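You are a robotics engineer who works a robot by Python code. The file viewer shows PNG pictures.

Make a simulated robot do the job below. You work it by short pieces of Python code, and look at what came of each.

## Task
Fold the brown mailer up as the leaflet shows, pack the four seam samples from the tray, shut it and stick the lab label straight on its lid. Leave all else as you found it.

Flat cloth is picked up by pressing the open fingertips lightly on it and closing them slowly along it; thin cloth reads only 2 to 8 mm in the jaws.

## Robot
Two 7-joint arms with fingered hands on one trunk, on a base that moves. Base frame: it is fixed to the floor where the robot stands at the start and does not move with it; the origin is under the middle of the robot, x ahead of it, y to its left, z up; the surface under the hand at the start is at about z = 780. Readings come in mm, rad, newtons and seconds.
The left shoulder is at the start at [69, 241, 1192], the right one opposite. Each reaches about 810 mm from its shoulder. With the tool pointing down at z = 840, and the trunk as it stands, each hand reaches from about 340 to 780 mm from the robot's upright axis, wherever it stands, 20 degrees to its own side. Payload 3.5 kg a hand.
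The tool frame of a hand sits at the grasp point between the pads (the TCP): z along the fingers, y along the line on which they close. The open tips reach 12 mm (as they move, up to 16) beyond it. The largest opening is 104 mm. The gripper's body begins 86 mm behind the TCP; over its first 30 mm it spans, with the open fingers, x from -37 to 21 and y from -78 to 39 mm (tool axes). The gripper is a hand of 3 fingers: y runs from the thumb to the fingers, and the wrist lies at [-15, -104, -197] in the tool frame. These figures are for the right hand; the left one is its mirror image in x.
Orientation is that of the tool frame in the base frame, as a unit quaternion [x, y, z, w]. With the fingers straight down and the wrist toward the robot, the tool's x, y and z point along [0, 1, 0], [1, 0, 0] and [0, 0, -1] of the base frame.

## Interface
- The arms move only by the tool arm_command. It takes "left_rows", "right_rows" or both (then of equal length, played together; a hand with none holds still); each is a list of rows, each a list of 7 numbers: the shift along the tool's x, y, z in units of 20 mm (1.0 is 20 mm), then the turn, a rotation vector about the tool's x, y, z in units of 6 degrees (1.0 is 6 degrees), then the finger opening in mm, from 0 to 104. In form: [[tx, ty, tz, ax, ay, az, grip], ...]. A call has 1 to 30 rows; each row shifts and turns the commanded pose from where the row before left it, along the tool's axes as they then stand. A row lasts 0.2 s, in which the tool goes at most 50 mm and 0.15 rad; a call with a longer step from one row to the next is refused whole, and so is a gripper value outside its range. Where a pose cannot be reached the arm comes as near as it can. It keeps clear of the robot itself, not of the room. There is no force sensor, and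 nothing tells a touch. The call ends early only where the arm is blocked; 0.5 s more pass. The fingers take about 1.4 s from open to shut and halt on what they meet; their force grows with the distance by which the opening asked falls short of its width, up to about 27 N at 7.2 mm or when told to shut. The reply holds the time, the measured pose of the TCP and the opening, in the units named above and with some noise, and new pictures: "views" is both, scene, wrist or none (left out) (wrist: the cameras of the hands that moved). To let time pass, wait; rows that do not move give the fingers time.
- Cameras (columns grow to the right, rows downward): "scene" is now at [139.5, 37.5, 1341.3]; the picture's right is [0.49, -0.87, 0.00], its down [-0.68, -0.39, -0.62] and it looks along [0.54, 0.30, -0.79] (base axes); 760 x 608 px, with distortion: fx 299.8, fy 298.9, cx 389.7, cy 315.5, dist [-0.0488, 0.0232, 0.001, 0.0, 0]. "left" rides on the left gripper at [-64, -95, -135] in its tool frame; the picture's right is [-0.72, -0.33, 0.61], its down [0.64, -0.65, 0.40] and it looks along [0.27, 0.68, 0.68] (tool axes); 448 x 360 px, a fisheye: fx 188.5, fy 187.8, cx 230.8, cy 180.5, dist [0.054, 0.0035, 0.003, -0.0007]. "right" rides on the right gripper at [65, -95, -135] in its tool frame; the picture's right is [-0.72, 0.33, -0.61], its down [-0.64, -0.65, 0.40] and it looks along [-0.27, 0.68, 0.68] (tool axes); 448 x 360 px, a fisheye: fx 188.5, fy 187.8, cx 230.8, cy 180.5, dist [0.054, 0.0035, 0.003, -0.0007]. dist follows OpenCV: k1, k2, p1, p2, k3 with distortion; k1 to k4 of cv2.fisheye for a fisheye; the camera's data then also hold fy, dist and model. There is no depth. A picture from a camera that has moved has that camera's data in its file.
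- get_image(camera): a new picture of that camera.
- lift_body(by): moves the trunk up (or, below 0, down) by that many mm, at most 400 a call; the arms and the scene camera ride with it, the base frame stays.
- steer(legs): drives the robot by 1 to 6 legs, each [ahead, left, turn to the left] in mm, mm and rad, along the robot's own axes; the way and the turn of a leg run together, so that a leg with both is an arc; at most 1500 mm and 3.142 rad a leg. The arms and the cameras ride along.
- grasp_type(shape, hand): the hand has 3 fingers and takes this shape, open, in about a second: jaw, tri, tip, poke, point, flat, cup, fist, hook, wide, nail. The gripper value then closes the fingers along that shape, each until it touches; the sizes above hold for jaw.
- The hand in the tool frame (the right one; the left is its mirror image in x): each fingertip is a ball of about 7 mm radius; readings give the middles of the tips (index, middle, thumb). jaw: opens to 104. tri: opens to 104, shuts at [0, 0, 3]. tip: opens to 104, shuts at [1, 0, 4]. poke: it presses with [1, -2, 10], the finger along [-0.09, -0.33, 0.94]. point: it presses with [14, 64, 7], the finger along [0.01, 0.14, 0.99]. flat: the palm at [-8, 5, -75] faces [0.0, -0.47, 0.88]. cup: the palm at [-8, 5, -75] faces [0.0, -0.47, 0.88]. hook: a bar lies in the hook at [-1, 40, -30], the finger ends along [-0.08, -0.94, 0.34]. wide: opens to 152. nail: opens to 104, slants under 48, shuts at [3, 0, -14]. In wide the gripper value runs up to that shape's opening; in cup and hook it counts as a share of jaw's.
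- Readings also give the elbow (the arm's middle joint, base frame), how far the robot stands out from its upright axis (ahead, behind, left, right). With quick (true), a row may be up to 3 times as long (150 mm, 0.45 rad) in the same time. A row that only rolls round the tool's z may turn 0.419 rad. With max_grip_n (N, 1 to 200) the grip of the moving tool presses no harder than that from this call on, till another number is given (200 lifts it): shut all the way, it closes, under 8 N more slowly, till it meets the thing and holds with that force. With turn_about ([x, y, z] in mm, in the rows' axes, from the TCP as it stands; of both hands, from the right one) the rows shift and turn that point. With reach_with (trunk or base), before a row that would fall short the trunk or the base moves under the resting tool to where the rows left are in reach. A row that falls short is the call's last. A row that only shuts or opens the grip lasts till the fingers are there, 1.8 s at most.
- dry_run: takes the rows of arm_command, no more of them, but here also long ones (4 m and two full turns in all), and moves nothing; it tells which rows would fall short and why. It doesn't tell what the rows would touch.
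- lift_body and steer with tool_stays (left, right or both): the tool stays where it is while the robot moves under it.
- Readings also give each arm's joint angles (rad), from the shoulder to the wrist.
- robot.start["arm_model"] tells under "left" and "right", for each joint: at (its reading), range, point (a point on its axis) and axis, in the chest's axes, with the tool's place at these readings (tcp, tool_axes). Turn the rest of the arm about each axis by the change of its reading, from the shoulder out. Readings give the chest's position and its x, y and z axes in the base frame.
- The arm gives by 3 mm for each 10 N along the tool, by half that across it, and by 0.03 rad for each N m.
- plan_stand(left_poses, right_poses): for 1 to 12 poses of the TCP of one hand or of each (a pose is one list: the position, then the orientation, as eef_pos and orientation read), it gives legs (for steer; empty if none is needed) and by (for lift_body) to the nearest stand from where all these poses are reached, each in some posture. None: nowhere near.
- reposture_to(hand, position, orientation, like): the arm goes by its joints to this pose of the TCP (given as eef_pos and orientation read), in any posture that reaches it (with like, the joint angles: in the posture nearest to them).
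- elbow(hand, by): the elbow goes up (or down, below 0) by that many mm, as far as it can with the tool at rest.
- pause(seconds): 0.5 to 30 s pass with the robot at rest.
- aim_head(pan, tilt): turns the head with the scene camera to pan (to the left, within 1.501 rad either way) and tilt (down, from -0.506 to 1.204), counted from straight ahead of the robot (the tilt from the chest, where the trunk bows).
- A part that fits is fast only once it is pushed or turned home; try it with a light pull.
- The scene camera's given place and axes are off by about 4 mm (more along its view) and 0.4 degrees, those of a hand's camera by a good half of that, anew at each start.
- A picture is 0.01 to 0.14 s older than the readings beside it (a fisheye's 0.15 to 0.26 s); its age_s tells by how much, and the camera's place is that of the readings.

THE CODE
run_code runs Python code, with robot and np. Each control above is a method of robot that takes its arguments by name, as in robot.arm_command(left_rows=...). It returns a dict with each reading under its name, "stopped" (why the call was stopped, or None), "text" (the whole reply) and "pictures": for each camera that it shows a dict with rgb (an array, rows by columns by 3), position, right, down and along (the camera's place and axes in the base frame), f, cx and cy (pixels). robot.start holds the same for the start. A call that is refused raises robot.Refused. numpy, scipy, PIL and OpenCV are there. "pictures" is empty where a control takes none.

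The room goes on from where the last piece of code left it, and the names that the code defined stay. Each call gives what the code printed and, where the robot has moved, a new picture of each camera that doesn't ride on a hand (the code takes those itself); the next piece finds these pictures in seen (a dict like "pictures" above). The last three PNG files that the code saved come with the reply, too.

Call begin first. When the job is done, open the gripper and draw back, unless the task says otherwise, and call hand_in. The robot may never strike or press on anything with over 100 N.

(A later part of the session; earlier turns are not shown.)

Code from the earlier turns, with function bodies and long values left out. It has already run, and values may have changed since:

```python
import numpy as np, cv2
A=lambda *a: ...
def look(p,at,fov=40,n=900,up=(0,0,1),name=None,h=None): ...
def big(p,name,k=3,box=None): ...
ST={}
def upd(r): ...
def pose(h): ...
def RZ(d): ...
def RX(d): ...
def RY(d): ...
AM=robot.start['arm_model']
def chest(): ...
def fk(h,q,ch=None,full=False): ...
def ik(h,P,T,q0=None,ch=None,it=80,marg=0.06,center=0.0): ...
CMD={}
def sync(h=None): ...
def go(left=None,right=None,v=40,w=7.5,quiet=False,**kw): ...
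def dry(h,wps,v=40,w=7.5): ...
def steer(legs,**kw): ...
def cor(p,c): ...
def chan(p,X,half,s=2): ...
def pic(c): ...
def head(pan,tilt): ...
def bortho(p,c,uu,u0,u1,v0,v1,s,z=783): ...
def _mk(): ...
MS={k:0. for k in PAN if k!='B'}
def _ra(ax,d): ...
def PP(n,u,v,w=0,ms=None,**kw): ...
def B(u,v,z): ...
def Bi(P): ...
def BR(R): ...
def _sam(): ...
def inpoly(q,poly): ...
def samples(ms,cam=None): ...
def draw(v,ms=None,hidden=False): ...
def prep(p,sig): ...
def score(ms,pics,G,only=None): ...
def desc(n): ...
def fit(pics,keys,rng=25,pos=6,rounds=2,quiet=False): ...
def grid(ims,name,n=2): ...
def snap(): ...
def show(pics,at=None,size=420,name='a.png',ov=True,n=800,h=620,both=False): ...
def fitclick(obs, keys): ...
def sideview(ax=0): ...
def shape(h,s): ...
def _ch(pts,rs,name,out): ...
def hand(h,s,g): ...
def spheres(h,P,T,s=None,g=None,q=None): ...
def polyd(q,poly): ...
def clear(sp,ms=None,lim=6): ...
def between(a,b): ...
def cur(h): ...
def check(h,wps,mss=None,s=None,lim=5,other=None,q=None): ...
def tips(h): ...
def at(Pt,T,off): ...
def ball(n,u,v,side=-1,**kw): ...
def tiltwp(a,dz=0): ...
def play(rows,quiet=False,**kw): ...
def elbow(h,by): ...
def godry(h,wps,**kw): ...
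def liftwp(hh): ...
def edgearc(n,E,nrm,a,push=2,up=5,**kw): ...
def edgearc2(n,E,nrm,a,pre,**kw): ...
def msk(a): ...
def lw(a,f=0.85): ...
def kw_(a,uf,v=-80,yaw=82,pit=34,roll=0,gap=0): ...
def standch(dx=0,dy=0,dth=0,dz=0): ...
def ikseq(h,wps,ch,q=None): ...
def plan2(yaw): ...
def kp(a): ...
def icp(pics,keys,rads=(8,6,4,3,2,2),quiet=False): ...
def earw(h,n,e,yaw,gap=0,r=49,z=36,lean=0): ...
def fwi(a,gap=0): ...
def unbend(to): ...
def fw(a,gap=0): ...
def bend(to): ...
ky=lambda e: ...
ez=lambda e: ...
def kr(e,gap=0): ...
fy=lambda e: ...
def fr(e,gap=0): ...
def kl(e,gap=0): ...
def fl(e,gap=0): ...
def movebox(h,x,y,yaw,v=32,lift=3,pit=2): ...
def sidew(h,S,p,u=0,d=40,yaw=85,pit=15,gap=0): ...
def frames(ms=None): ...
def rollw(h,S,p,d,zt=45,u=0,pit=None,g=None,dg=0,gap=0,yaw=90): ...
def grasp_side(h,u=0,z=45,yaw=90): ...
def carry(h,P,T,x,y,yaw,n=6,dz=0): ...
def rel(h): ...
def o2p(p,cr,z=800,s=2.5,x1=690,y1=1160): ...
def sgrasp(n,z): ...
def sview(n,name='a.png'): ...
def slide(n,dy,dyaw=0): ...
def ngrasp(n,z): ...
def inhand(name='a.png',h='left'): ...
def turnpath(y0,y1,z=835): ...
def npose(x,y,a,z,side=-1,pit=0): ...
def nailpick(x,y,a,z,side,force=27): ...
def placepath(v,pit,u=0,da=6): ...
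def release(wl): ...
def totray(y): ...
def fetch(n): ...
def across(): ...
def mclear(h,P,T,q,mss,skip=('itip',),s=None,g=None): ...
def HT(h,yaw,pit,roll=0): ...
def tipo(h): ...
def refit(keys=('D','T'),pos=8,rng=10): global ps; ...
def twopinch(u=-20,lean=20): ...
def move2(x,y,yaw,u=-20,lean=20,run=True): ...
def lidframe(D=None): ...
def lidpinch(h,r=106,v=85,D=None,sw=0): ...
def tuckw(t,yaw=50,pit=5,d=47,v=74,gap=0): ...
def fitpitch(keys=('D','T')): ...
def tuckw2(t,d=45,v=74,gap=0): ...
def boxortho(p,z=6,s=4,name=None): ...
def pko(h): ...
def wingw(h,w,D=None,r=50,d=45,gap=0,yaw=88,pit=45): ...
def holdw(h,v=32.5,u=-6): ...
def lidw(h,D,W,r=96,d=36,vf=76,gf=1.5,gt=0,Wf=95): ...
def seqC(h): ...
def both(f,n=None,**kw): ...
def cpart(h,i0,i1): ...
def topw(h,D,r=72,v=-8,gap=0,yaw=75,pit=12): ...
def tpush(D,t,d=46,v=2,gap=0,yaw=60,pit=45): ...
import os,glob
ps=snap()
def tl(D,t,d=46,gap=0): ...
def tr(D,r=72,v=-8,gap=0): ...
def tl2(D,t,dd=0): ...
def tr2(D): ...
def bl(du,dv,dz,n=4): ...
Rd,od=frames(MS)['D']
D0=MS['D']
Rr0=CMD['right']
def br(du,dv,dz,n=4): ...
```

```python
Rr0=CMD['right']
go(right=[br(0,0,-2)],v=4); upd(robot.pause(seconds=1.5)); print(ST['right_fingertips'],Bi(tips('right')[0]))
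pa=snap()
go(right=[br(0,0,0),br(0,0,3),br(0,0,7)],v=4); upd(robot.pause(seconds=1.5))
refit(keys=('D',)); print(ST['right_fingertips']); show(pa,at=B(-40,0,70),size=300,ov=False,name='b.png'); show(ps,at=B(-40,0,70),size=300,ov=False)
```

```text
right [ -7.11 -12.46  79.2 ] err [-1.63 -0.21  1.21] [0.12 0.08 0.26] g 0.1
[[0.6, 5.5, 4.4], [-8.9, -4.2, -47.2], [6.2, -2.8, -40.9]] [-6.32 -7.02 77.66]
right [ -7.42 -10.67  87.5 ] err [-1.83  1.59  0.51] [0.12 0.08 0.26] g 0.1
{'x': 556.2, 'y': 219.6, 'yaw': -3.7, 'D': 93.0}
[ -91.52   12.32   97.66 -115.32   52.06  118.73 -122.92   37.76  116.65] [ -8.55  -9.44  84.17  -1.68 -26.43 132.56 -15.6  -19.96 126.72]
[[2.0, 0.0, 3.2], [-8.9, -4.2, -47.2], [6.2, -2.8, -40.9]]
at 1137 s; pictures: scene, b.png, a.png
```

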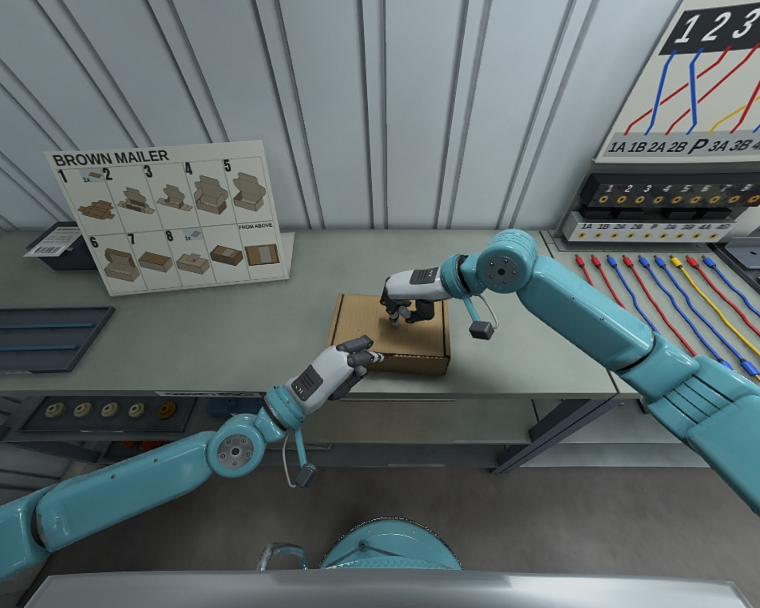

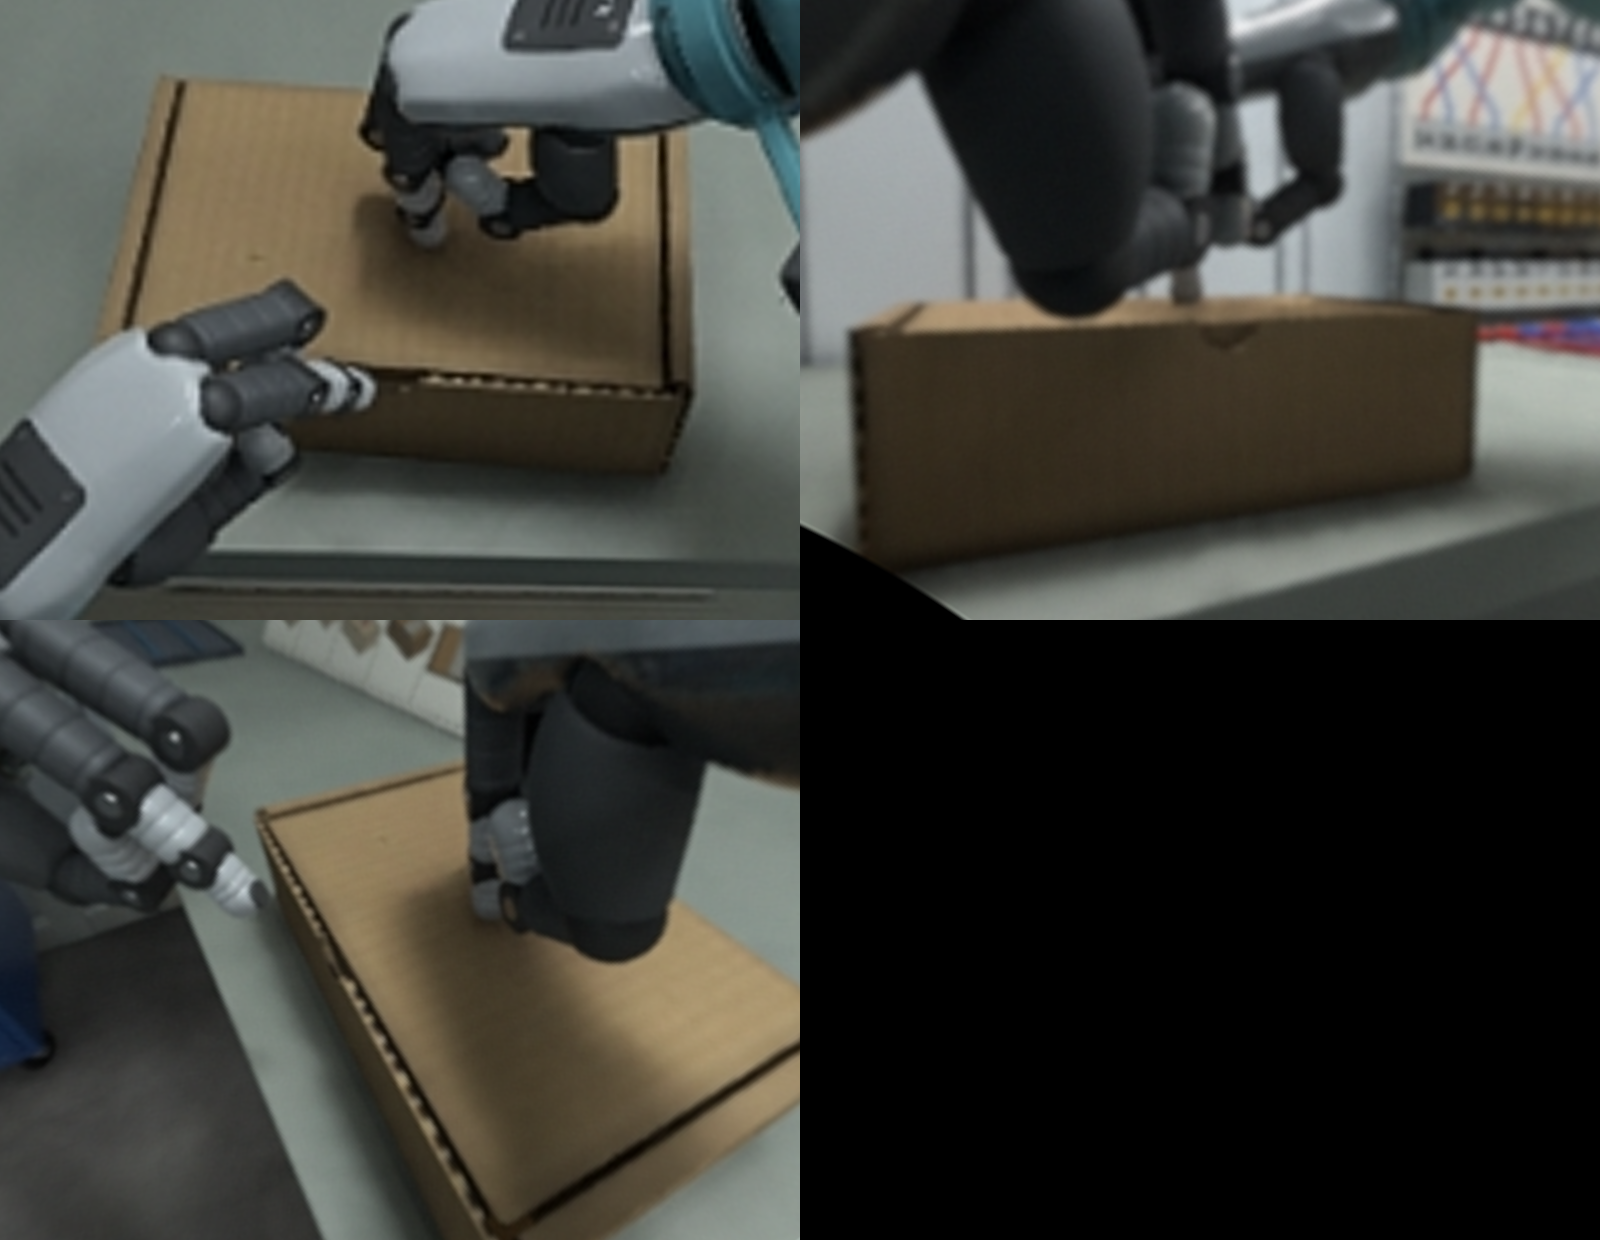

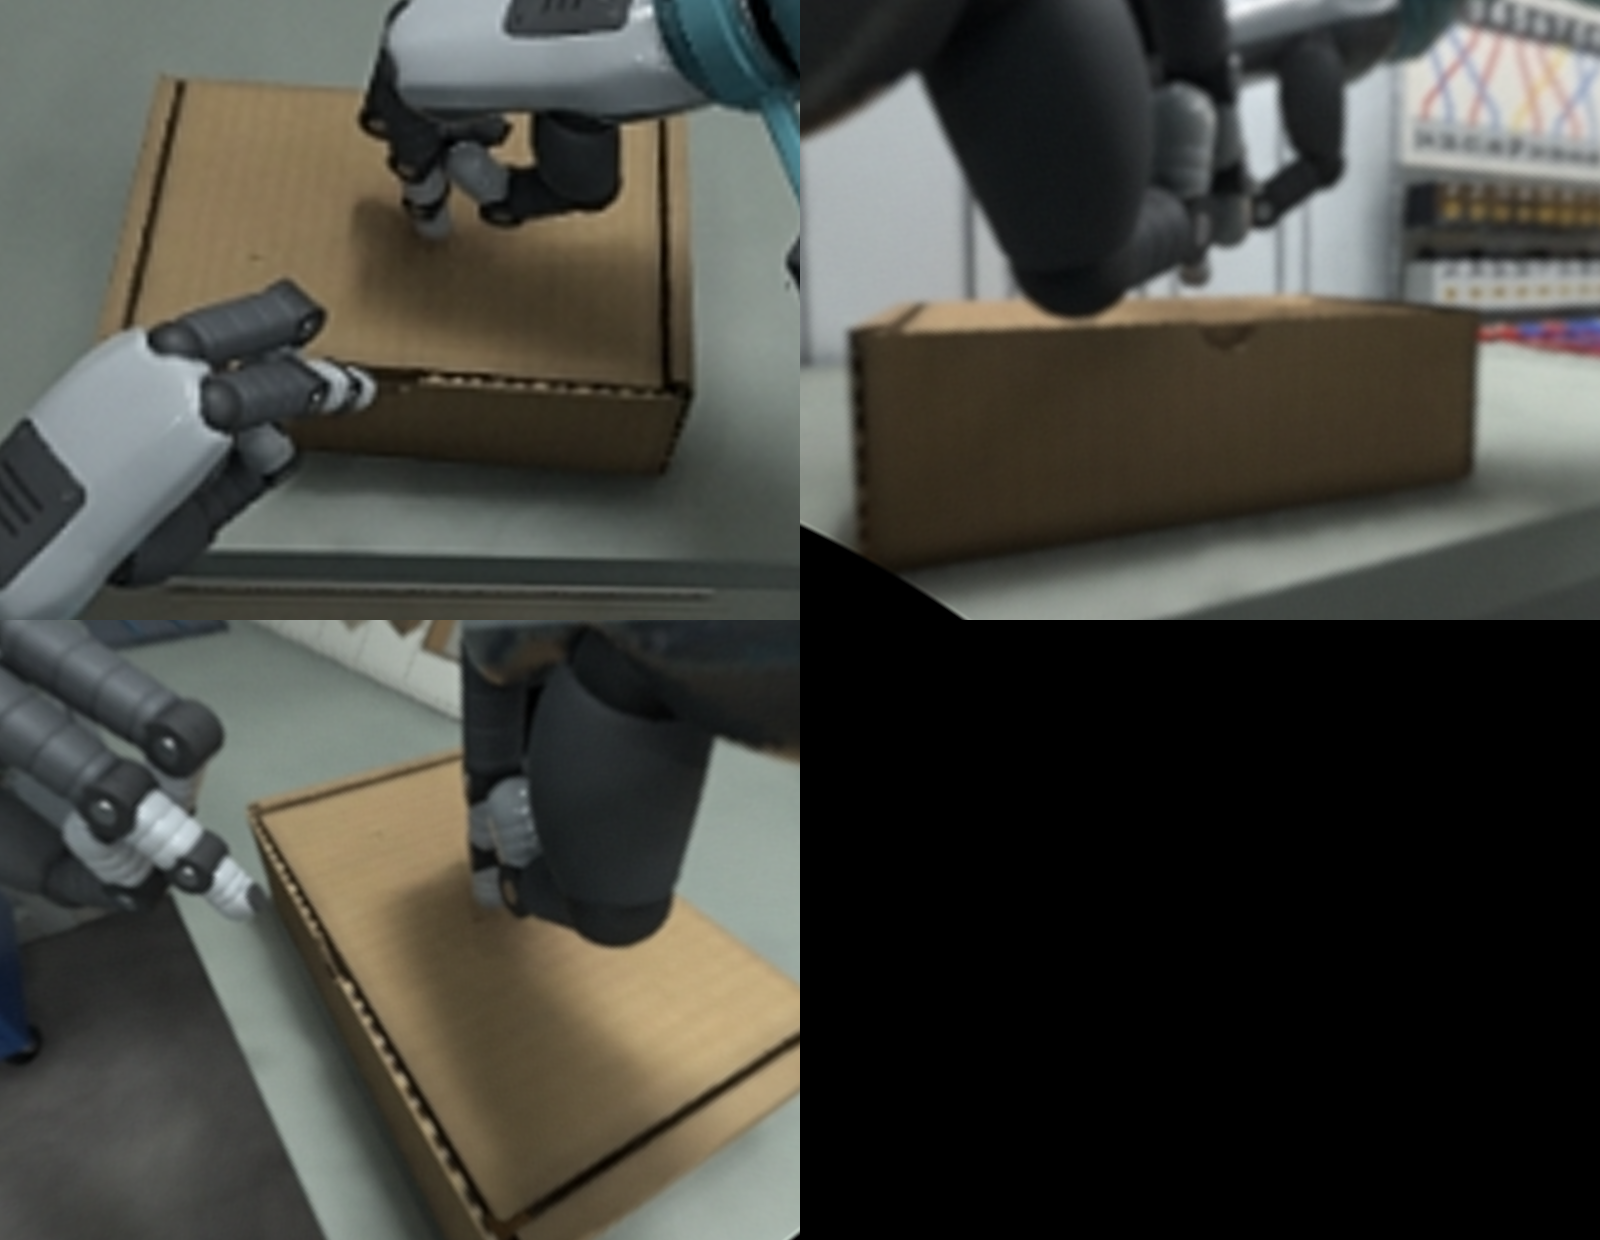

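```python
upd(robot.pause(seconds=10))
pa=snap(); show(pa,at=B(-40,0,70),size=300,ov=False,name='b.png')
godry('right',[(B(-20,-40,150),HT('right',70,15)),(B(-60,-200,220),HT('right',50,15))])
godry('left',[(B(-130,80,130),HT('left',50,55)),(B(-110,230,200),HT('left',45,40))])
refit(keys=('D',)); show(ps,at=B(0,0,70),size=330,ov=False)
```

```text
right [ -61.25 -202.31  219.7 ] err [-1.4  -2.22 -0.3 ] [-0.16 -0.02  0.22] g 0.1
left [-109.81  230.26  200.8 ] err [0.2  0.25 0.8 ] [ 0.04 -0.12  0.12] g 0.2
{'x': 555.3, 'y': 219.4, 'yaw': -4.0, 'D': 92.3}
[-109.86  226.51  199.08 -126.93  259.26  234.08 -135.15  245.61  230.53] [ -59.87 -199.24  219.5   -62.37 -219.24  267.15  -72.12 -207.34  261.39]
at 1152 s; pictures: scene, b.png, a.png
```

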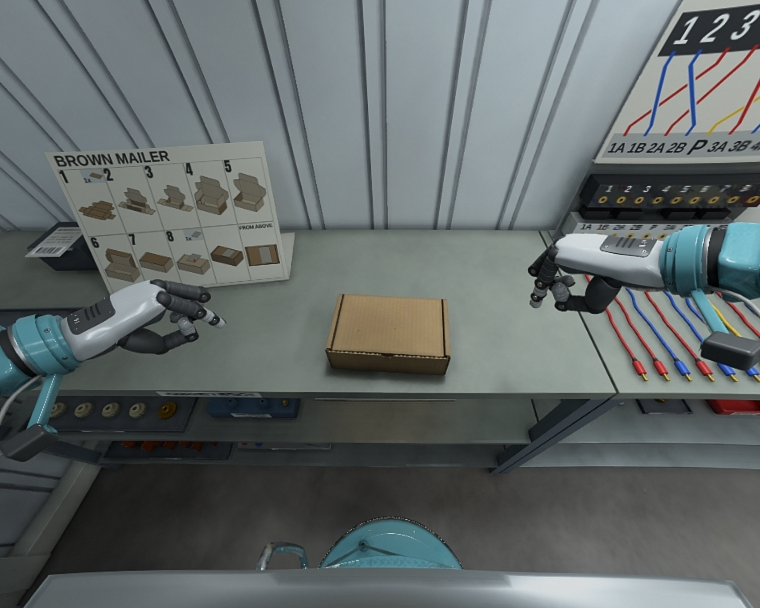

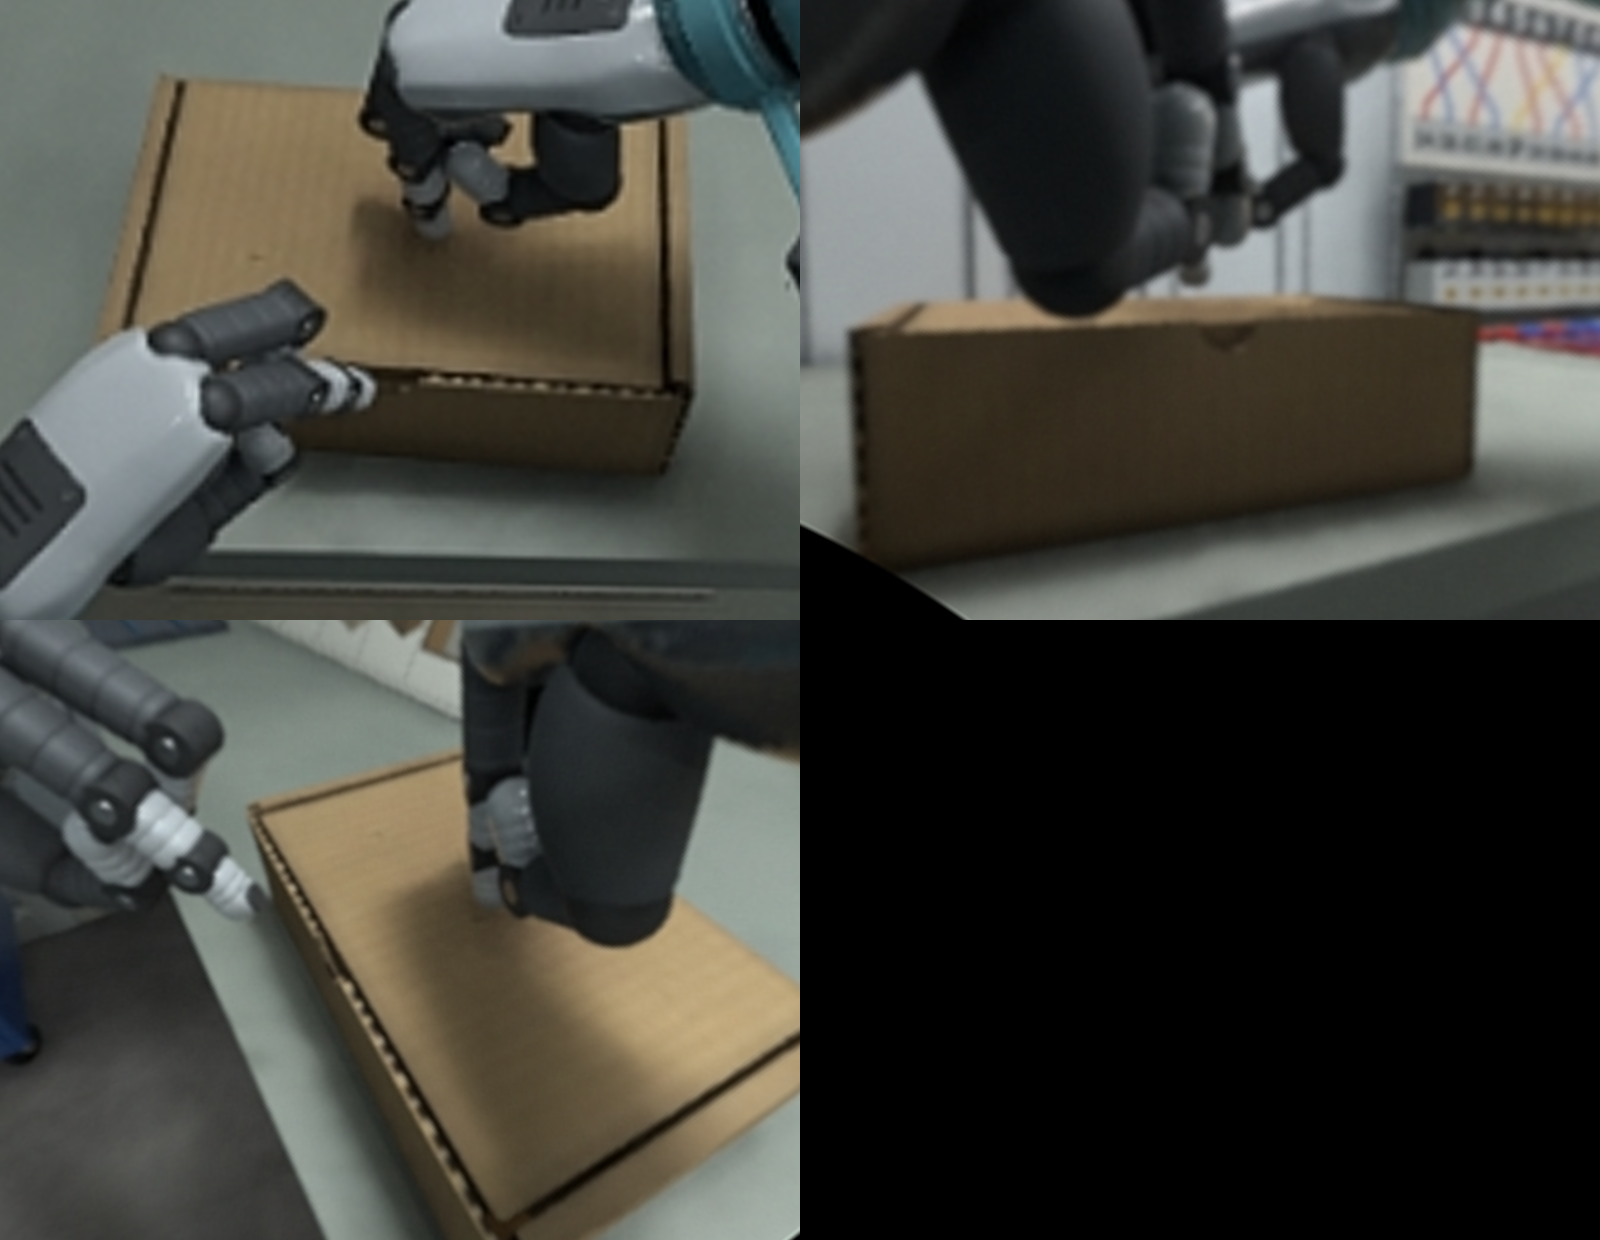

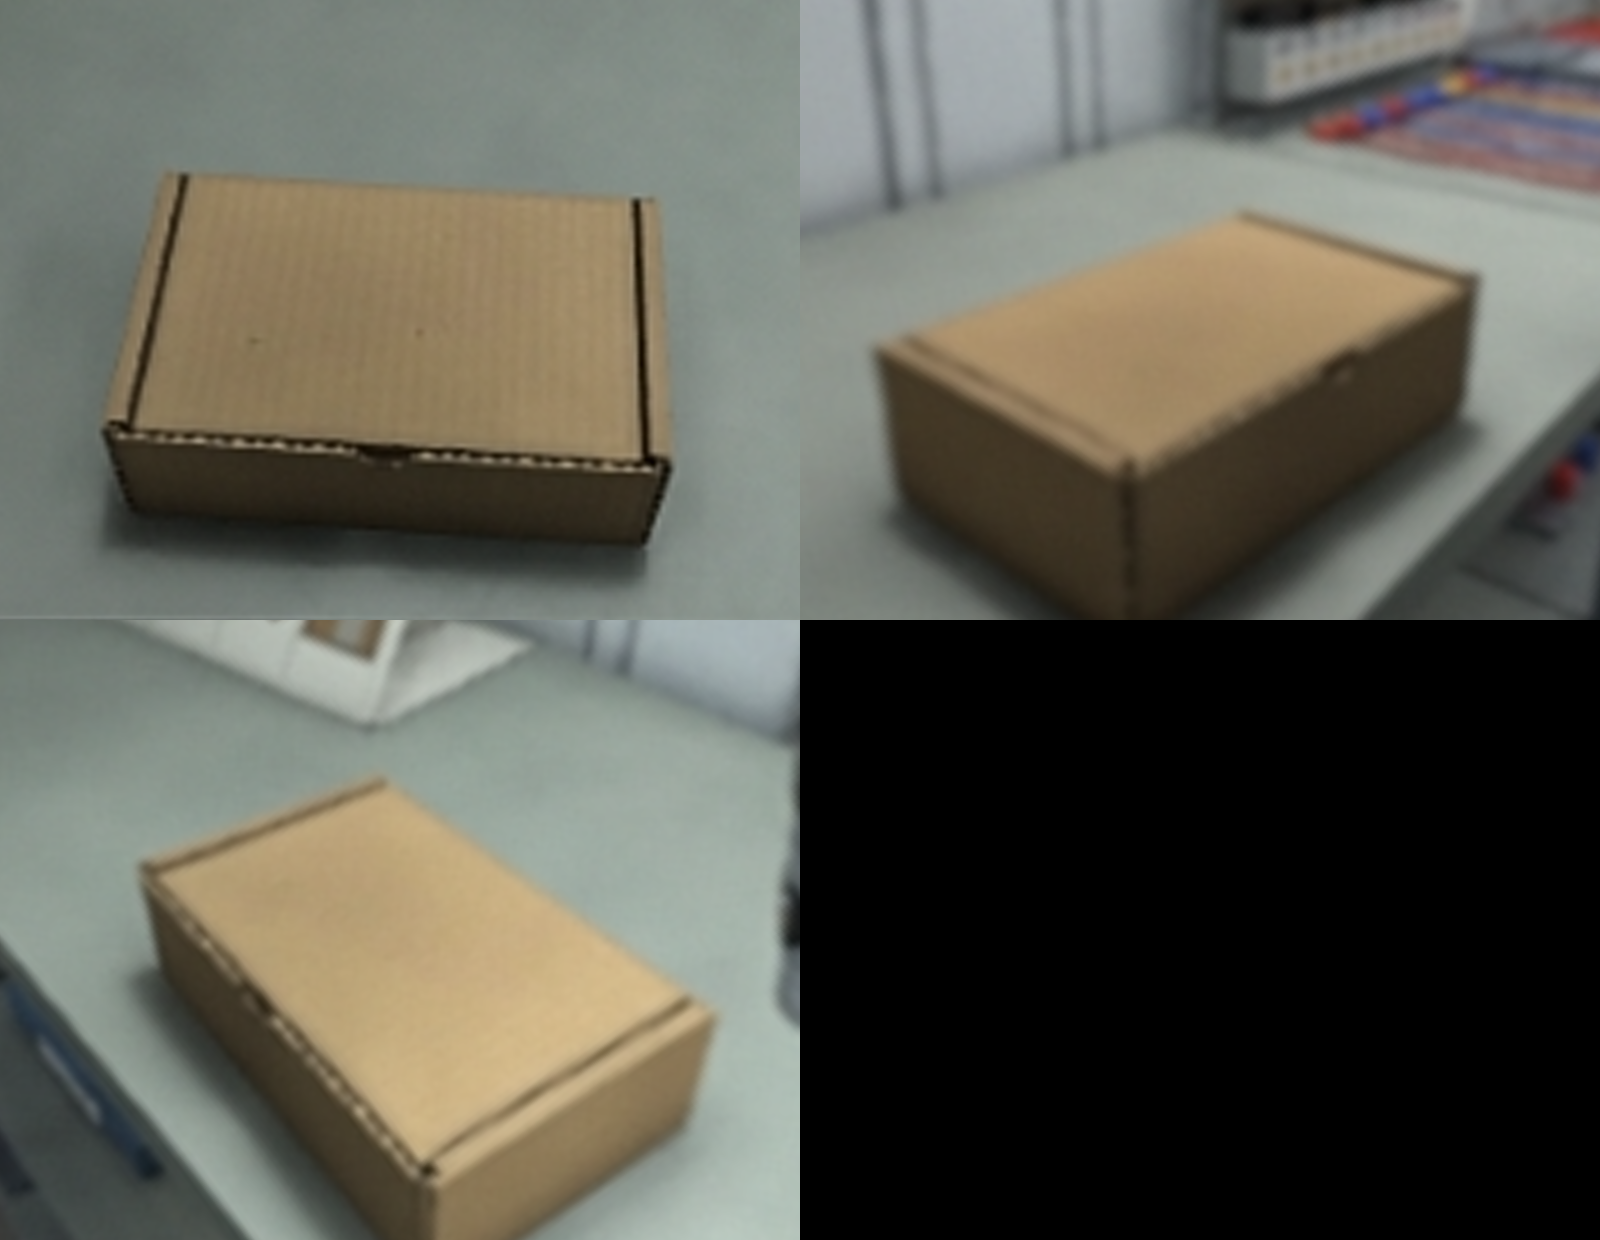

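```python
MSshut=dict(MS)
print(ST.keys())
print({k:ST[k] for k in ST if 'elbow' in k or 'robot' in k or 'stands' in k or 'chest' in k or 'trunk' in k})
head(0.65,0.55)
p=pic('scene'); 
look(p,(740,600,880),fov=30,n=1200,h=700,name='a.png'); look(p,(800,1020,850),fov=20,n=900,h=700,name='b.png')
print(sorted(glob.glob('*.png')))
```

```text
dict_keys(['stopped', 'time', 'left_eef_pos', 'left_orientation', 'left_grip_width', 'left_shape', 'left_fingertips', 'left_joint angles', 'left_elbow', 'right_eef_pos', 'right_orientation', 'right_grip_width', 'right_shape', 'right_fingertips', 'right_joint angles', 'right_elbow', 'trunk travel left (down, up)', 'robot x, y, heading', 'stands out', 'chest position', 'chest axes', 'head pan, tilt', 'arm_model', 'left hand out of reach, approached as far as the arm can', "left joints allow a turn about the tool's z of", "right joints allow a turn about the tool's z of", 'stopped in leg 1', 'cut short', 'text', 'right hand out of reach, approached as far as the arm can'])
{'left_elbow': [138.9, 758.4, 1205.8], 'right_elbow': [215.2, -302.0, 1078.8], 'trunk travel left (down, up)': [-250.0, 504.0], 'robot x, y, heading': [55.7, 219.0, -0.002], 'stands out': [466.0, 240.0, 609.0, 595.0], 'chest position': [116.4, 219.6, 1158.0], 'chest axes': [[0.9855, -0.0012, -0.1694], [0.0012, 1.0, -0.0001], [0.1694, -0.0001, 0.9855]]}
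['a.png', 'b.png', 'c.png']
at 1153 s; pictures: scene, a.png, b.png
```

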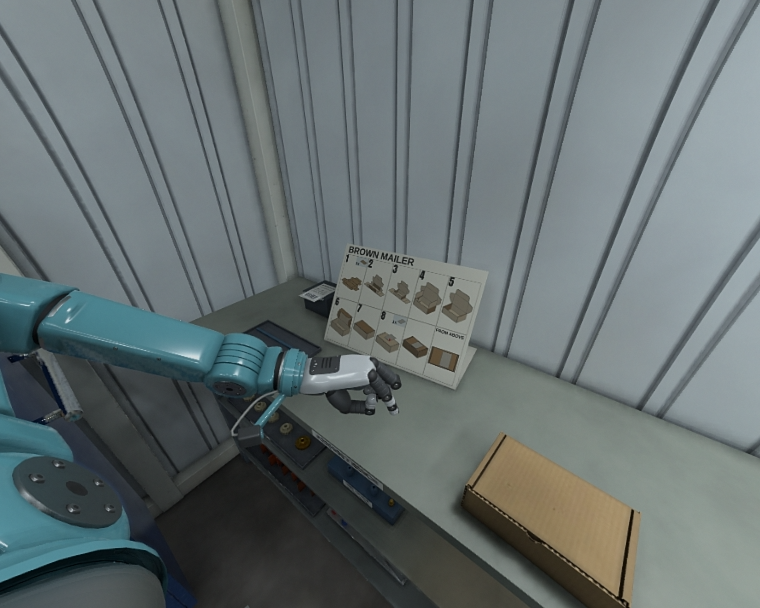

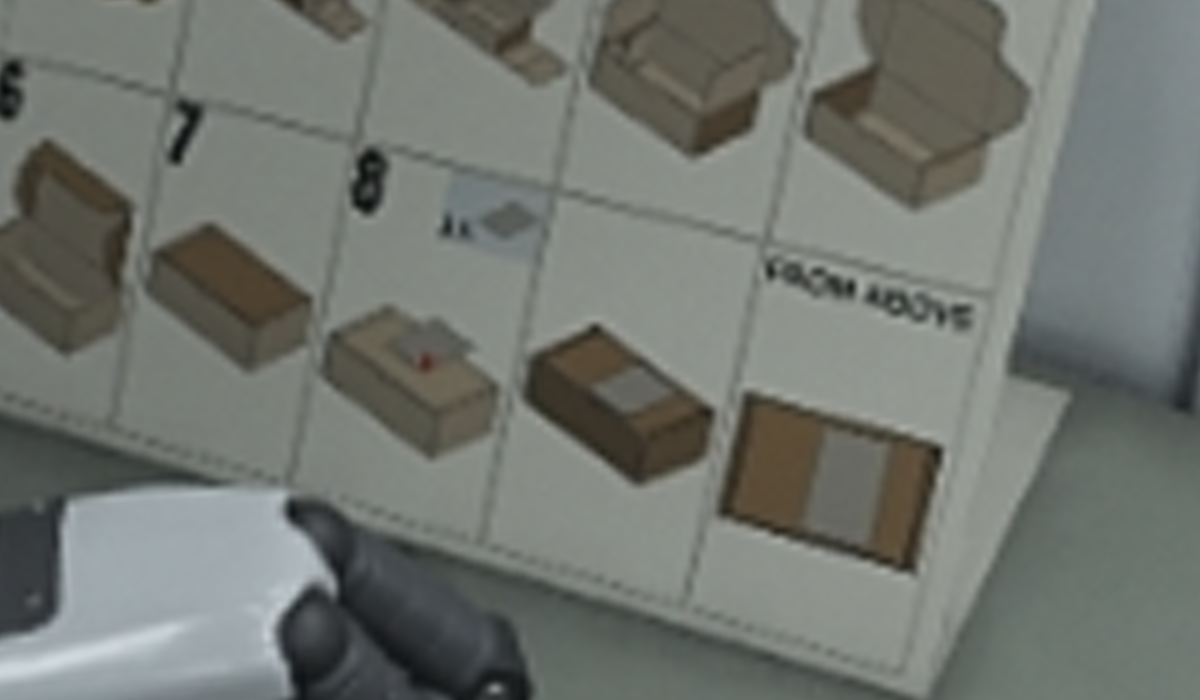

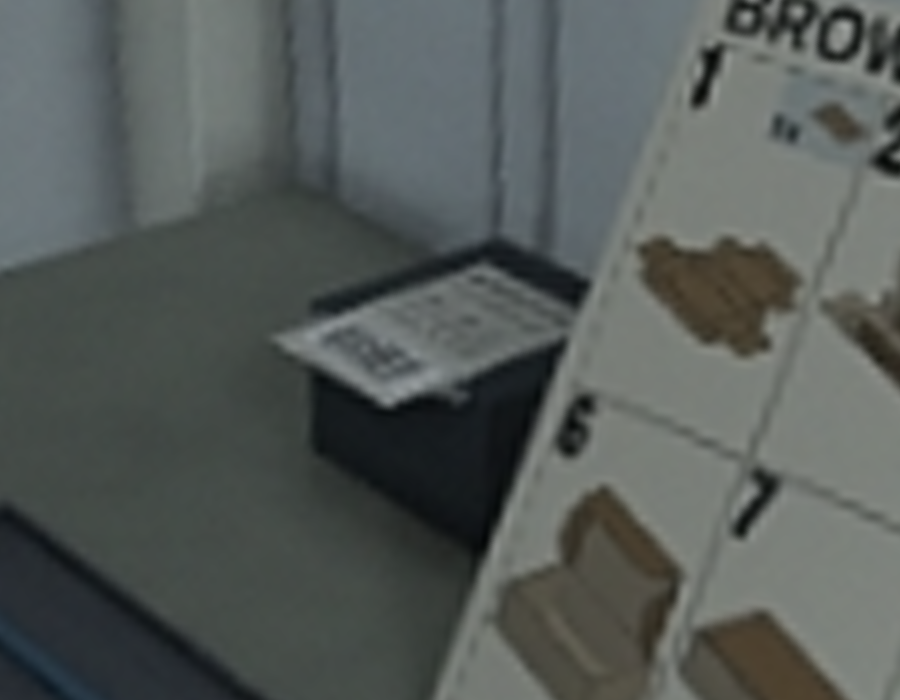

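```python
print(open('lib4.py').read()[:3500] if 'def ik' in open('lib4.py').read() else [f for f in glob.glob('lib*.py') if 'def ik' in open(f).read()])
am=robot.start['arm_model']['left']
print(am)
print(ST['left_joint angles'],ST['right_joint angles'])
```

```text
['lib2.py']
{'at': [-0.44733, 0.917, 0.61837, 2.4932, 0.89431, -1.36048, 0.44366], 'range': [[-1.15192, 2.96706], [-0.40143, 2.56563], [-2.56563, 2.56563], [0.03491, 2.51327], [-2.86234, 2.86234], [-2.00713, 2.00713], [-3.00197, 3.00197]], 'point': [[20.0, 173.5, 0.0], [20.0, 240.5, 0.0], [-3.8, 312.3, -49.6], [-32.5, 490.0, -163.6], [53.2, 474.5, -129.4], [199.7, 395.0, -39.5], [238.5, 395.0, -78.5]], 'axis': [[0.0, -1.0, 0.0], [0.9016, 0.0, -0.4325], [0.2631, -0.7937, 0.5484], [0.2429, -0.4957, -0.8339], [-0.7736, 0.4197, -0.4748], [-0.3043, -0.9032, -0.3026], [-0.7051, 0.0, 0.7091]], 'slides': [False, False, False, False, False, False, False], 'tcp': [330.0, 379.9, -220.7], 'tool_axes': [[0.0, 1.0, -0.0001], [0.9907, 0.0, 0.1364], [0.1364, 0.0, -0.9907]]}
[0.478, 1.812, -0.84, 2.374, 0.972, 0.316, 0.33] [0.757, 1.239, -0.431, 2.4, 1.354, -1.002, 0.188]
at 1153 s; pictures: none, as the robot has not moved
```

```python
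RU=np.array([[0,0,1],[-1,0,0],[0,-1,0]],float)  # columns x,y,z
print(np.linalg.det(RU),RU[:,0],RU[:,1],RU[:,2])
def TU(yaw=0,pit=0,roll=0): return RZ(yaw)@RY(pit)@RX(roll)@RU
rng=np.random.default_rng(0)
def fam(h,P,T,stand,n=60):
    c,C=chest(); c=c+A(stand[0]-ST['robot x, y, heading'][0],stand[1]-ST['robot x, y, heading'][1],0)
    rg=A(AM[h]['range']); out=[]
    for i in range(n):
        q,e1,e2=ik(h,A(P),T,rng.uniform(rg[:,0],rg[:,1]),(c,C))
        if e1<1 and e2<.5:
            pts=fk(h,q,(c,C),True)[2]; mg=np.minimum(q-rg[:,0],rg[:,1]-q).min(); out.append((mg,q,pts[3],pts[5]))
    out.sort(key=lambda o:-o[0]); return out
for o in fam('left',(765,1025,860),TU(),(83,458))[:14]: print(round(o[0],2),o[1],o[2].round(),o[3].round())
print()
for o in fam('left',(510,200,880),TU(-4,15),(55,-40))[:14]: print(round(o[0],2),o[1],o[2].round(),o[3].round())
```

```text
1.0 [ 0. -1.  0.] [ 0.  0. -1.] [1. 0. 0.]
0.9 [ 1.27  1.05 -1.52  0.93 -1.09  0.25 -0.52] [ 320.  947. 1078.] [ 568. 1010.  964.]
0.83 [ 1.39  1.05 -1.74  0.93 -0.82  0.2  -0.67] [ 326.  946. 1090.] [ 568. 1010.  964.]
0.81 [ 1.4   1.05 -1.75  0.93 -0.8   0.2  -0.69] [ 326.  946. 1091.] [ 568. 1010.  964.]
0.79 [ 0.75  0.73 -0.09  0.93 -2.07  0.74 -0.53] [312. 898. 981.] [ 568. 1010.  964.]
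0.73 [ 1.44  1.05 -1.83  0.93 -0.67  0.18 -0.78] [ 329.  946. 1095.] [ 568. 1010.  964.]
0.71 [ 0.84  0.41  0.57  0.93  0.57 -1.01  2.3 ] [351. 833. 958.] [ 568. 1010.  964.]
0.64 [ 1.02  0.24  1.02  0.93  0.21 -1.11  2.02] [390. 794. 977.] [ 568. 1010.  964.]
0.58 [ 1.41  0.17  1.78  0.93 -0.4  -1.07  1.55] [ 438.  779. 1054.] [ 568. 1010.  964.]
0.57 [ 1.23  0.17  1.44  0.93 -0.13 -1.12  1.76] [ 421.  777. 1015.] [ 568. 1010.  964.]
0.57 [ 1.26  0.16  1.5   0.93 -0.18 -1.11  1.72] [ 425.  776. 1022.] [ 568. 1010.  964.]
0.56 [ 1.28  0.16  1.53  0.93 -0.2  -1.11  1.7 ] [ 426.  776. 1025.] [ 568. 1010.  964.]
0.52 [ 0.77  0.55  0.28  0.93 -2.34  0.9  -0.69] [330. 863. 961.] [ 568. 1010.  964.]
0.51 [ 1.55  0.22  2.06  0.93 -0.61 -0.99  1.39] [ 444.  790. 1086.] [ 568. 1010.  964.]
0.49 [ 1.56  0.23  2.08  0.93 -0.63 -0.98  1.38] [ 444.  791. 1089.] [ 568. 1010.  964.]
at 1153 s; pictures: none, as the robot has not moved
```

```python
for st in [(55,219),(0,219),(0,150),(-50,120),(-60,50)]:
    print(st)
    for o in [o for o in fam('left',(510,200,880),TU(-4,15),st,40) if o[1][6]<1][:4]: print(round(o[0],2),o[1],o[2].round(),o[3].round())
```

```text
(55, 219)
0.42 [ 1.72  0.02 -1.99  2.01  0.76 -1.51 -1.04] [ 437.  439. 1137.] [ 346.  196. 1032.]
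0.14 [ 0.28 -0.26 -0.83  2.01 -0.54 -1.73 -2.61] [185. 361. 873.] [ 346.  196. 1032.]
0.12 [ 1.01  0.11 -1.4   2.01  0.21 -1.88 -1.72] [365. 465. 957.] [ 346.  196. 1032.]
0.12 [ 0.62 -0.02 -1.09  2.01 -0.18 -1.89 -2.18] [279. 428. 890.] [ 346.  196. 1032.]
(0, 219)
0.44 [ 1.78  0.04 -2.03  1.86  0.81 -1.33 -1.14] [ 383.  445. 1155.] [ 346.  196. 1032.]
0.23 [ 0.65 -0.07 -0.95  1.86 -0.16 -1.77 -2.3 ] [235. 415. 898.] [ 346.  196. 1032.]
0.22 [ 0.72 -0.03 -1.01  1.86 -0.09 -1.78 -2.21] [251. 428. 906.] [ 346.  196. 1032.]
0.09 [ 0.48 -0.22 -0.78  1.86  2.77  1.71  0.6 ] [188. 375. 885.] [ 346.  196. 1032.]
(0, 150)
0.47 [ 1.66  0.32 -1.93  2.05  0.65 -1.42 -1.28] [ 373.  460. 1121.] [ 346.  196. 1032.]
0.47 [ 1.66  0.32 -1.93  2.05  0.65 -1.42 -1.28] [ 373.  460. 1121.] [ 346.  196. 1032.]
0.28 [ 0.39 -0.12 -0.64  2.05 -0.31 -1.71 -2.69] [168. 339. 869.] [ 346.  196. 1032.]
0.24 [ 2.05  0.08 -2.33  2.05  0.8  -1.09 -0.89] [ 374.  393. 1229.] [ 346.  196. 1032.]
(-50, 120)
0.45 [ 1.1   0.43 -1.27  1.94  0.4  -1.56 -1.91] [265. 461. 992.] [ 346.  196. 1032.]
0.43 [ 1.86  0.33 -2.14  1.94  0.74 -1.13 -1.25] [ 323.  436. 1175.] [ 346.  196. 1032.]
0.36 [ 0.84  0.31 -0.97  1.94  0.21 -1.65 -2.19] [227. 430. 935.] [ 346.  196. 1032.]
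0.34 [ 0.76  0.25 -0.86  1.94  0.13 -1.67 -2.3 ] [211. 413. 917.] [ 346.  196. 1032.]
(-60, 50)
0.51 [ 1.7   0.63 -1.96  2.01  0.65 -1.16 -1.52] [ 279.  448. 1134.] [ 346.  196. 1032.]
0.51 [ 1.25  0.68 -1.42  2.01  0.53 -1.37 -1.85] [ 246.  458. 1040.] [ 346.  196. 1032.]
0.51 [ 1.76  0.61 -2.03  2.01  0.66 -1.13 -1.47] [ 282.  444. 1147.] [ 346.  196. 1032.]
0.51 [ 1.64  0.65 -1.88  2.01  0.63 -1.19 -1.57] [ 274.  452. 1119.] [ 346.  196. 1032.]
at 1153 s; pictures: none, as the robot has not moved
```

```python
shape('left','jaw'); sync(); 
Pm,Tm=A(620,440,1040),TU(0,10)
F=[o for o in fam('left',Pm,Tm,(55.7,219),60) if o[1][6]<1]
for o in F[:6]: print(round(o[0],2),o[1],o[2].round(),o[3].round())
q0=A(ST['left_joint angles']); q1=F[0][1]
wps=[]
for t in np.linspace(0,1,9)[1:]:
    q=q0*(1-t)+q1*t; P,T,pts,_=fk('left',q,None,True); Pl=pose('left')[0]*(1-t)+Pm*t
    print(P.round(),Pl.round(),pts[3].round(),pts[5].round()); wps.append((Pl,T,50))
check('left',wps,lim=60)
print(dry('left',wps))
```

```text
left jaw 93.9 [[-6.0, 57.4, 3.1], [10.9, 53.2, 3.8], [-1.4, -56.0, 2.4]]
0.29 [ 1.7   0.93 -1.44  2.22  0.89 -1.45 -1.84] [ 340.  684. 1150.] [ 444.  425. 1177.]
0.27 [-0.85  2.3   1.02  2.22  0.99 -1.12 -1.59] [ 331.  669. 1256.] [ 444.  425. 1177.]
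0.22 [-0.76  2.35  0.9   2.22  1.   -1.05 -1.54] [ 329.  660. 1277.] [ 444.  425. 1177.]
0.21 [-0.94  2.27  1.13  2.22  0.98 -1.18 -1.63] [ 333.  675. 1238.] [ 444.  425. 1177.]
0.2 [ 2.48  0.73 -2.36  2.22  1.01 -0.97 -1.47] [ 325.  647. 1300.] [ 444.  425. 1177.]
0.18 [-0.97  2.26  1.16  2.22  0.97 -1.2  -1.65] [ 334.  676. 1232.] [ 444.  425. 1177.]
[487. 466. 960.] [481. 454. 988.] [ 145.  762. 1177.] [ 350.  609. 1063.]
[511. 472. 945.] [501. 452. 995.] [ 160.  762. 1149.] [ 367.  593. 1065.]
[535. 473. 939.] [ 521.  450. 1003.] [ 183.  758. 1127.] [ 386.  573. 1072.]
[557. 469. 941.] [ 541.  448. 1010.] [ 212.  750. 1112.] [ 404.  549. 1085.]
[577. 463. 953.] [ 560.  446. 1018.] [ 245.  739. 1107.] [ 421.  521. 1102.]
[595. 455. 974.] [ 580.  444. 1025.] [ 279.  723. 1112.] [ 434.  490. 1125.]
[ 610.  447. 1003.] [ 600.  442. 1033.] [ 312.  705. 1126.] [ 442.  458. 1150.]
[ 620.  440. 1040.] [ 620.  440. 1040.] [ 340.  684. 1150.] [ 444.  425. 1177.]
0  {} (377.0, 'index', 'index')
1  {} (363.6, 'index', 'index')
2  {} (352.0, 'middle', 'middle')
3  {} (342.2, 'middle', 'middle')
4  {} (340.4, 'middle', 'middle')
5  {} (348.2, 'middle', 'middle')
6  {} (360.2, 'palm', 'middle')
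7  {} (339.6, 'wrist', 'palm')
every row is in reach
left fingertips at the last pose, as now bent (base frame): [[613.0, 445.0, 983.0], [614.0, 428.0, 984.0], [633.0, 439.0, 1098.0]]
at 1154 s; pictures: scene
```

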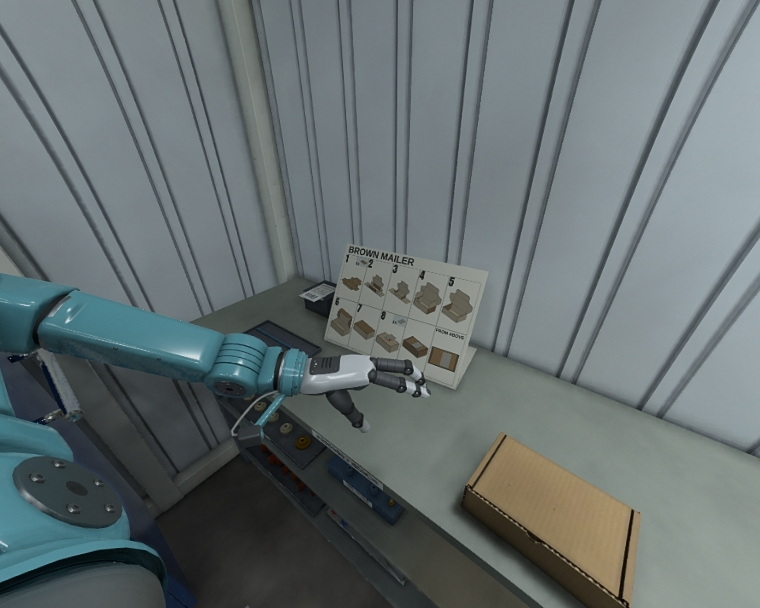

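```python
wps=[(w[0]-A(0,0,30*(i+1)/8),w[1],50) for i,w in enumerate(wps)]
godry('left',wps,v=30,w=6)
print(A(ST['left_joint angles']),ST['left_elbow'])
pl=pic('left'); big(pl,'a.png',2.5); look(pl,(760,550,850),fov=45,n=1200,h=800,name='b.png')
```

```text
left [ 49.31 223.24 231.2 ] err [-0.1 -1.3  1.2] [-0.02  0.44 -0.12] g 49.6
[ 1.39  0.89 -1.19  2.21  0.75 -1.53 -1.93] [340.3, 679.8, 1092.9]
at 1160 s; pictures: scene, a.png, b.png
```

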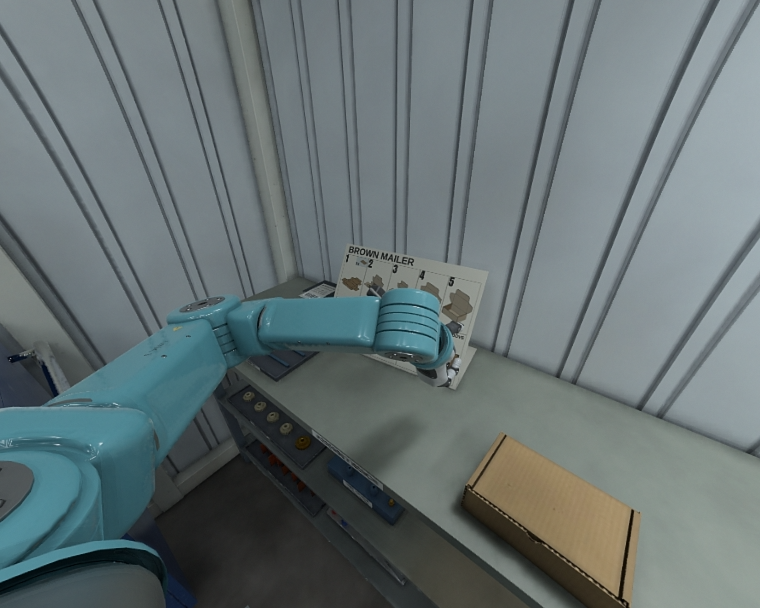

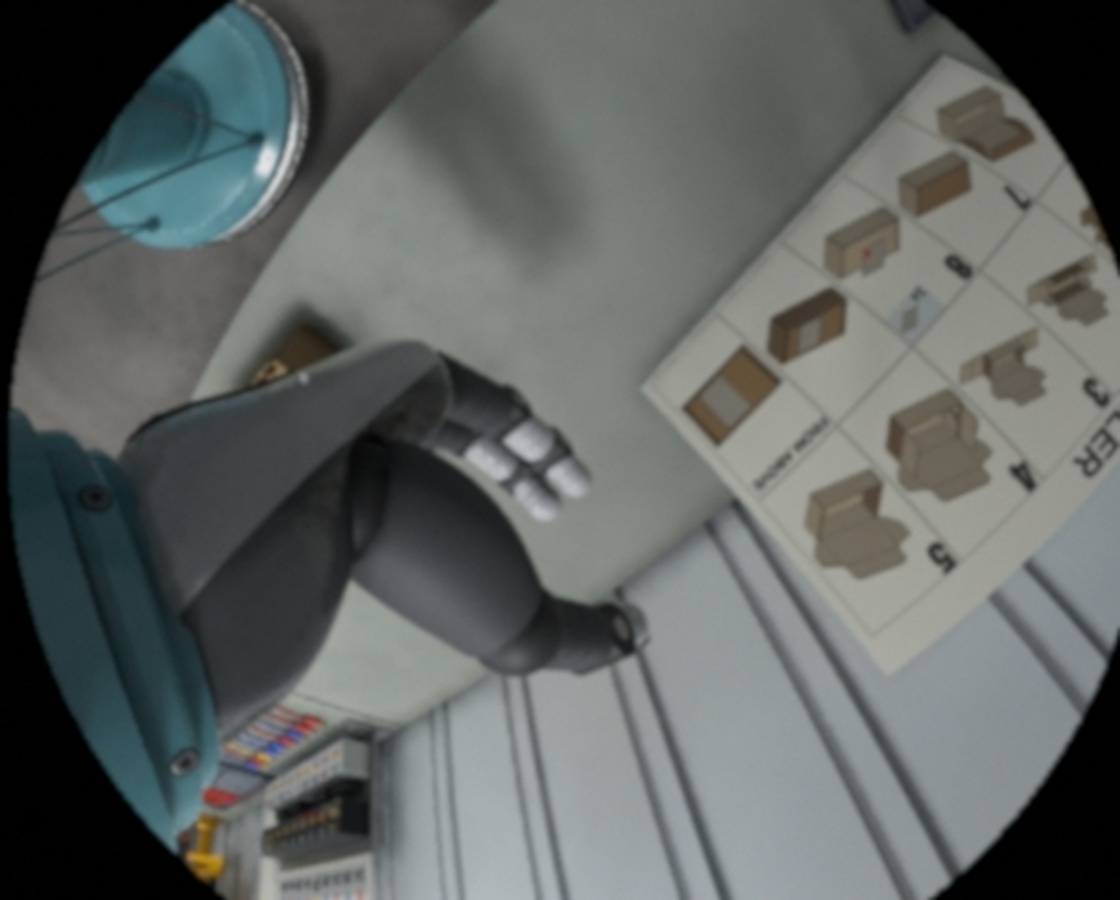

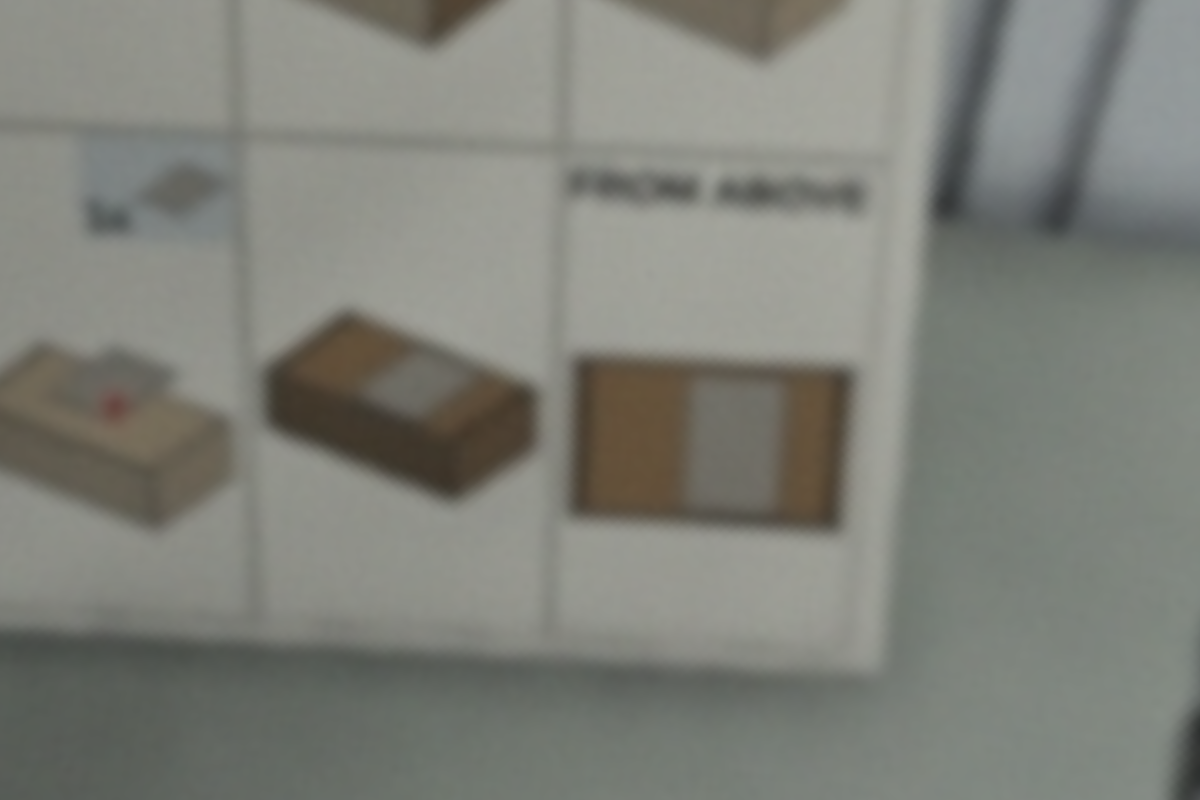

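```python
x,y,hd=ST['robot x, y, heading']
steer([[83-x,458-y,-hd]])
print(pose('left')[0],pose('right')[0],ST['left_elbow'])
T=TU(0,5); wps=[(A(640,850,1030),T,50),(A(660,1000,1000),T,50)]
check('left',wps,lim=70); print(dry('left',wps))
```

```text
steer None [81.7, 455.4, 0.004]
[ 646.9  679.6 1010. ] [510.1 262.1 999.7] [362.1, 916.9, 1092.6]
0  {} (505.7, 'wrist', 'palm')
1  {} (651.5, 'wrist', 'palm')
every row is in reach
left fingertips at the last pose, as now bent (base frame): [[660.0, 1007.0, 968.0], [660.0, 990.0, 968.0], [665.0, 1001.0, 1033.0]]
at 1163 s; pictures: scene
```

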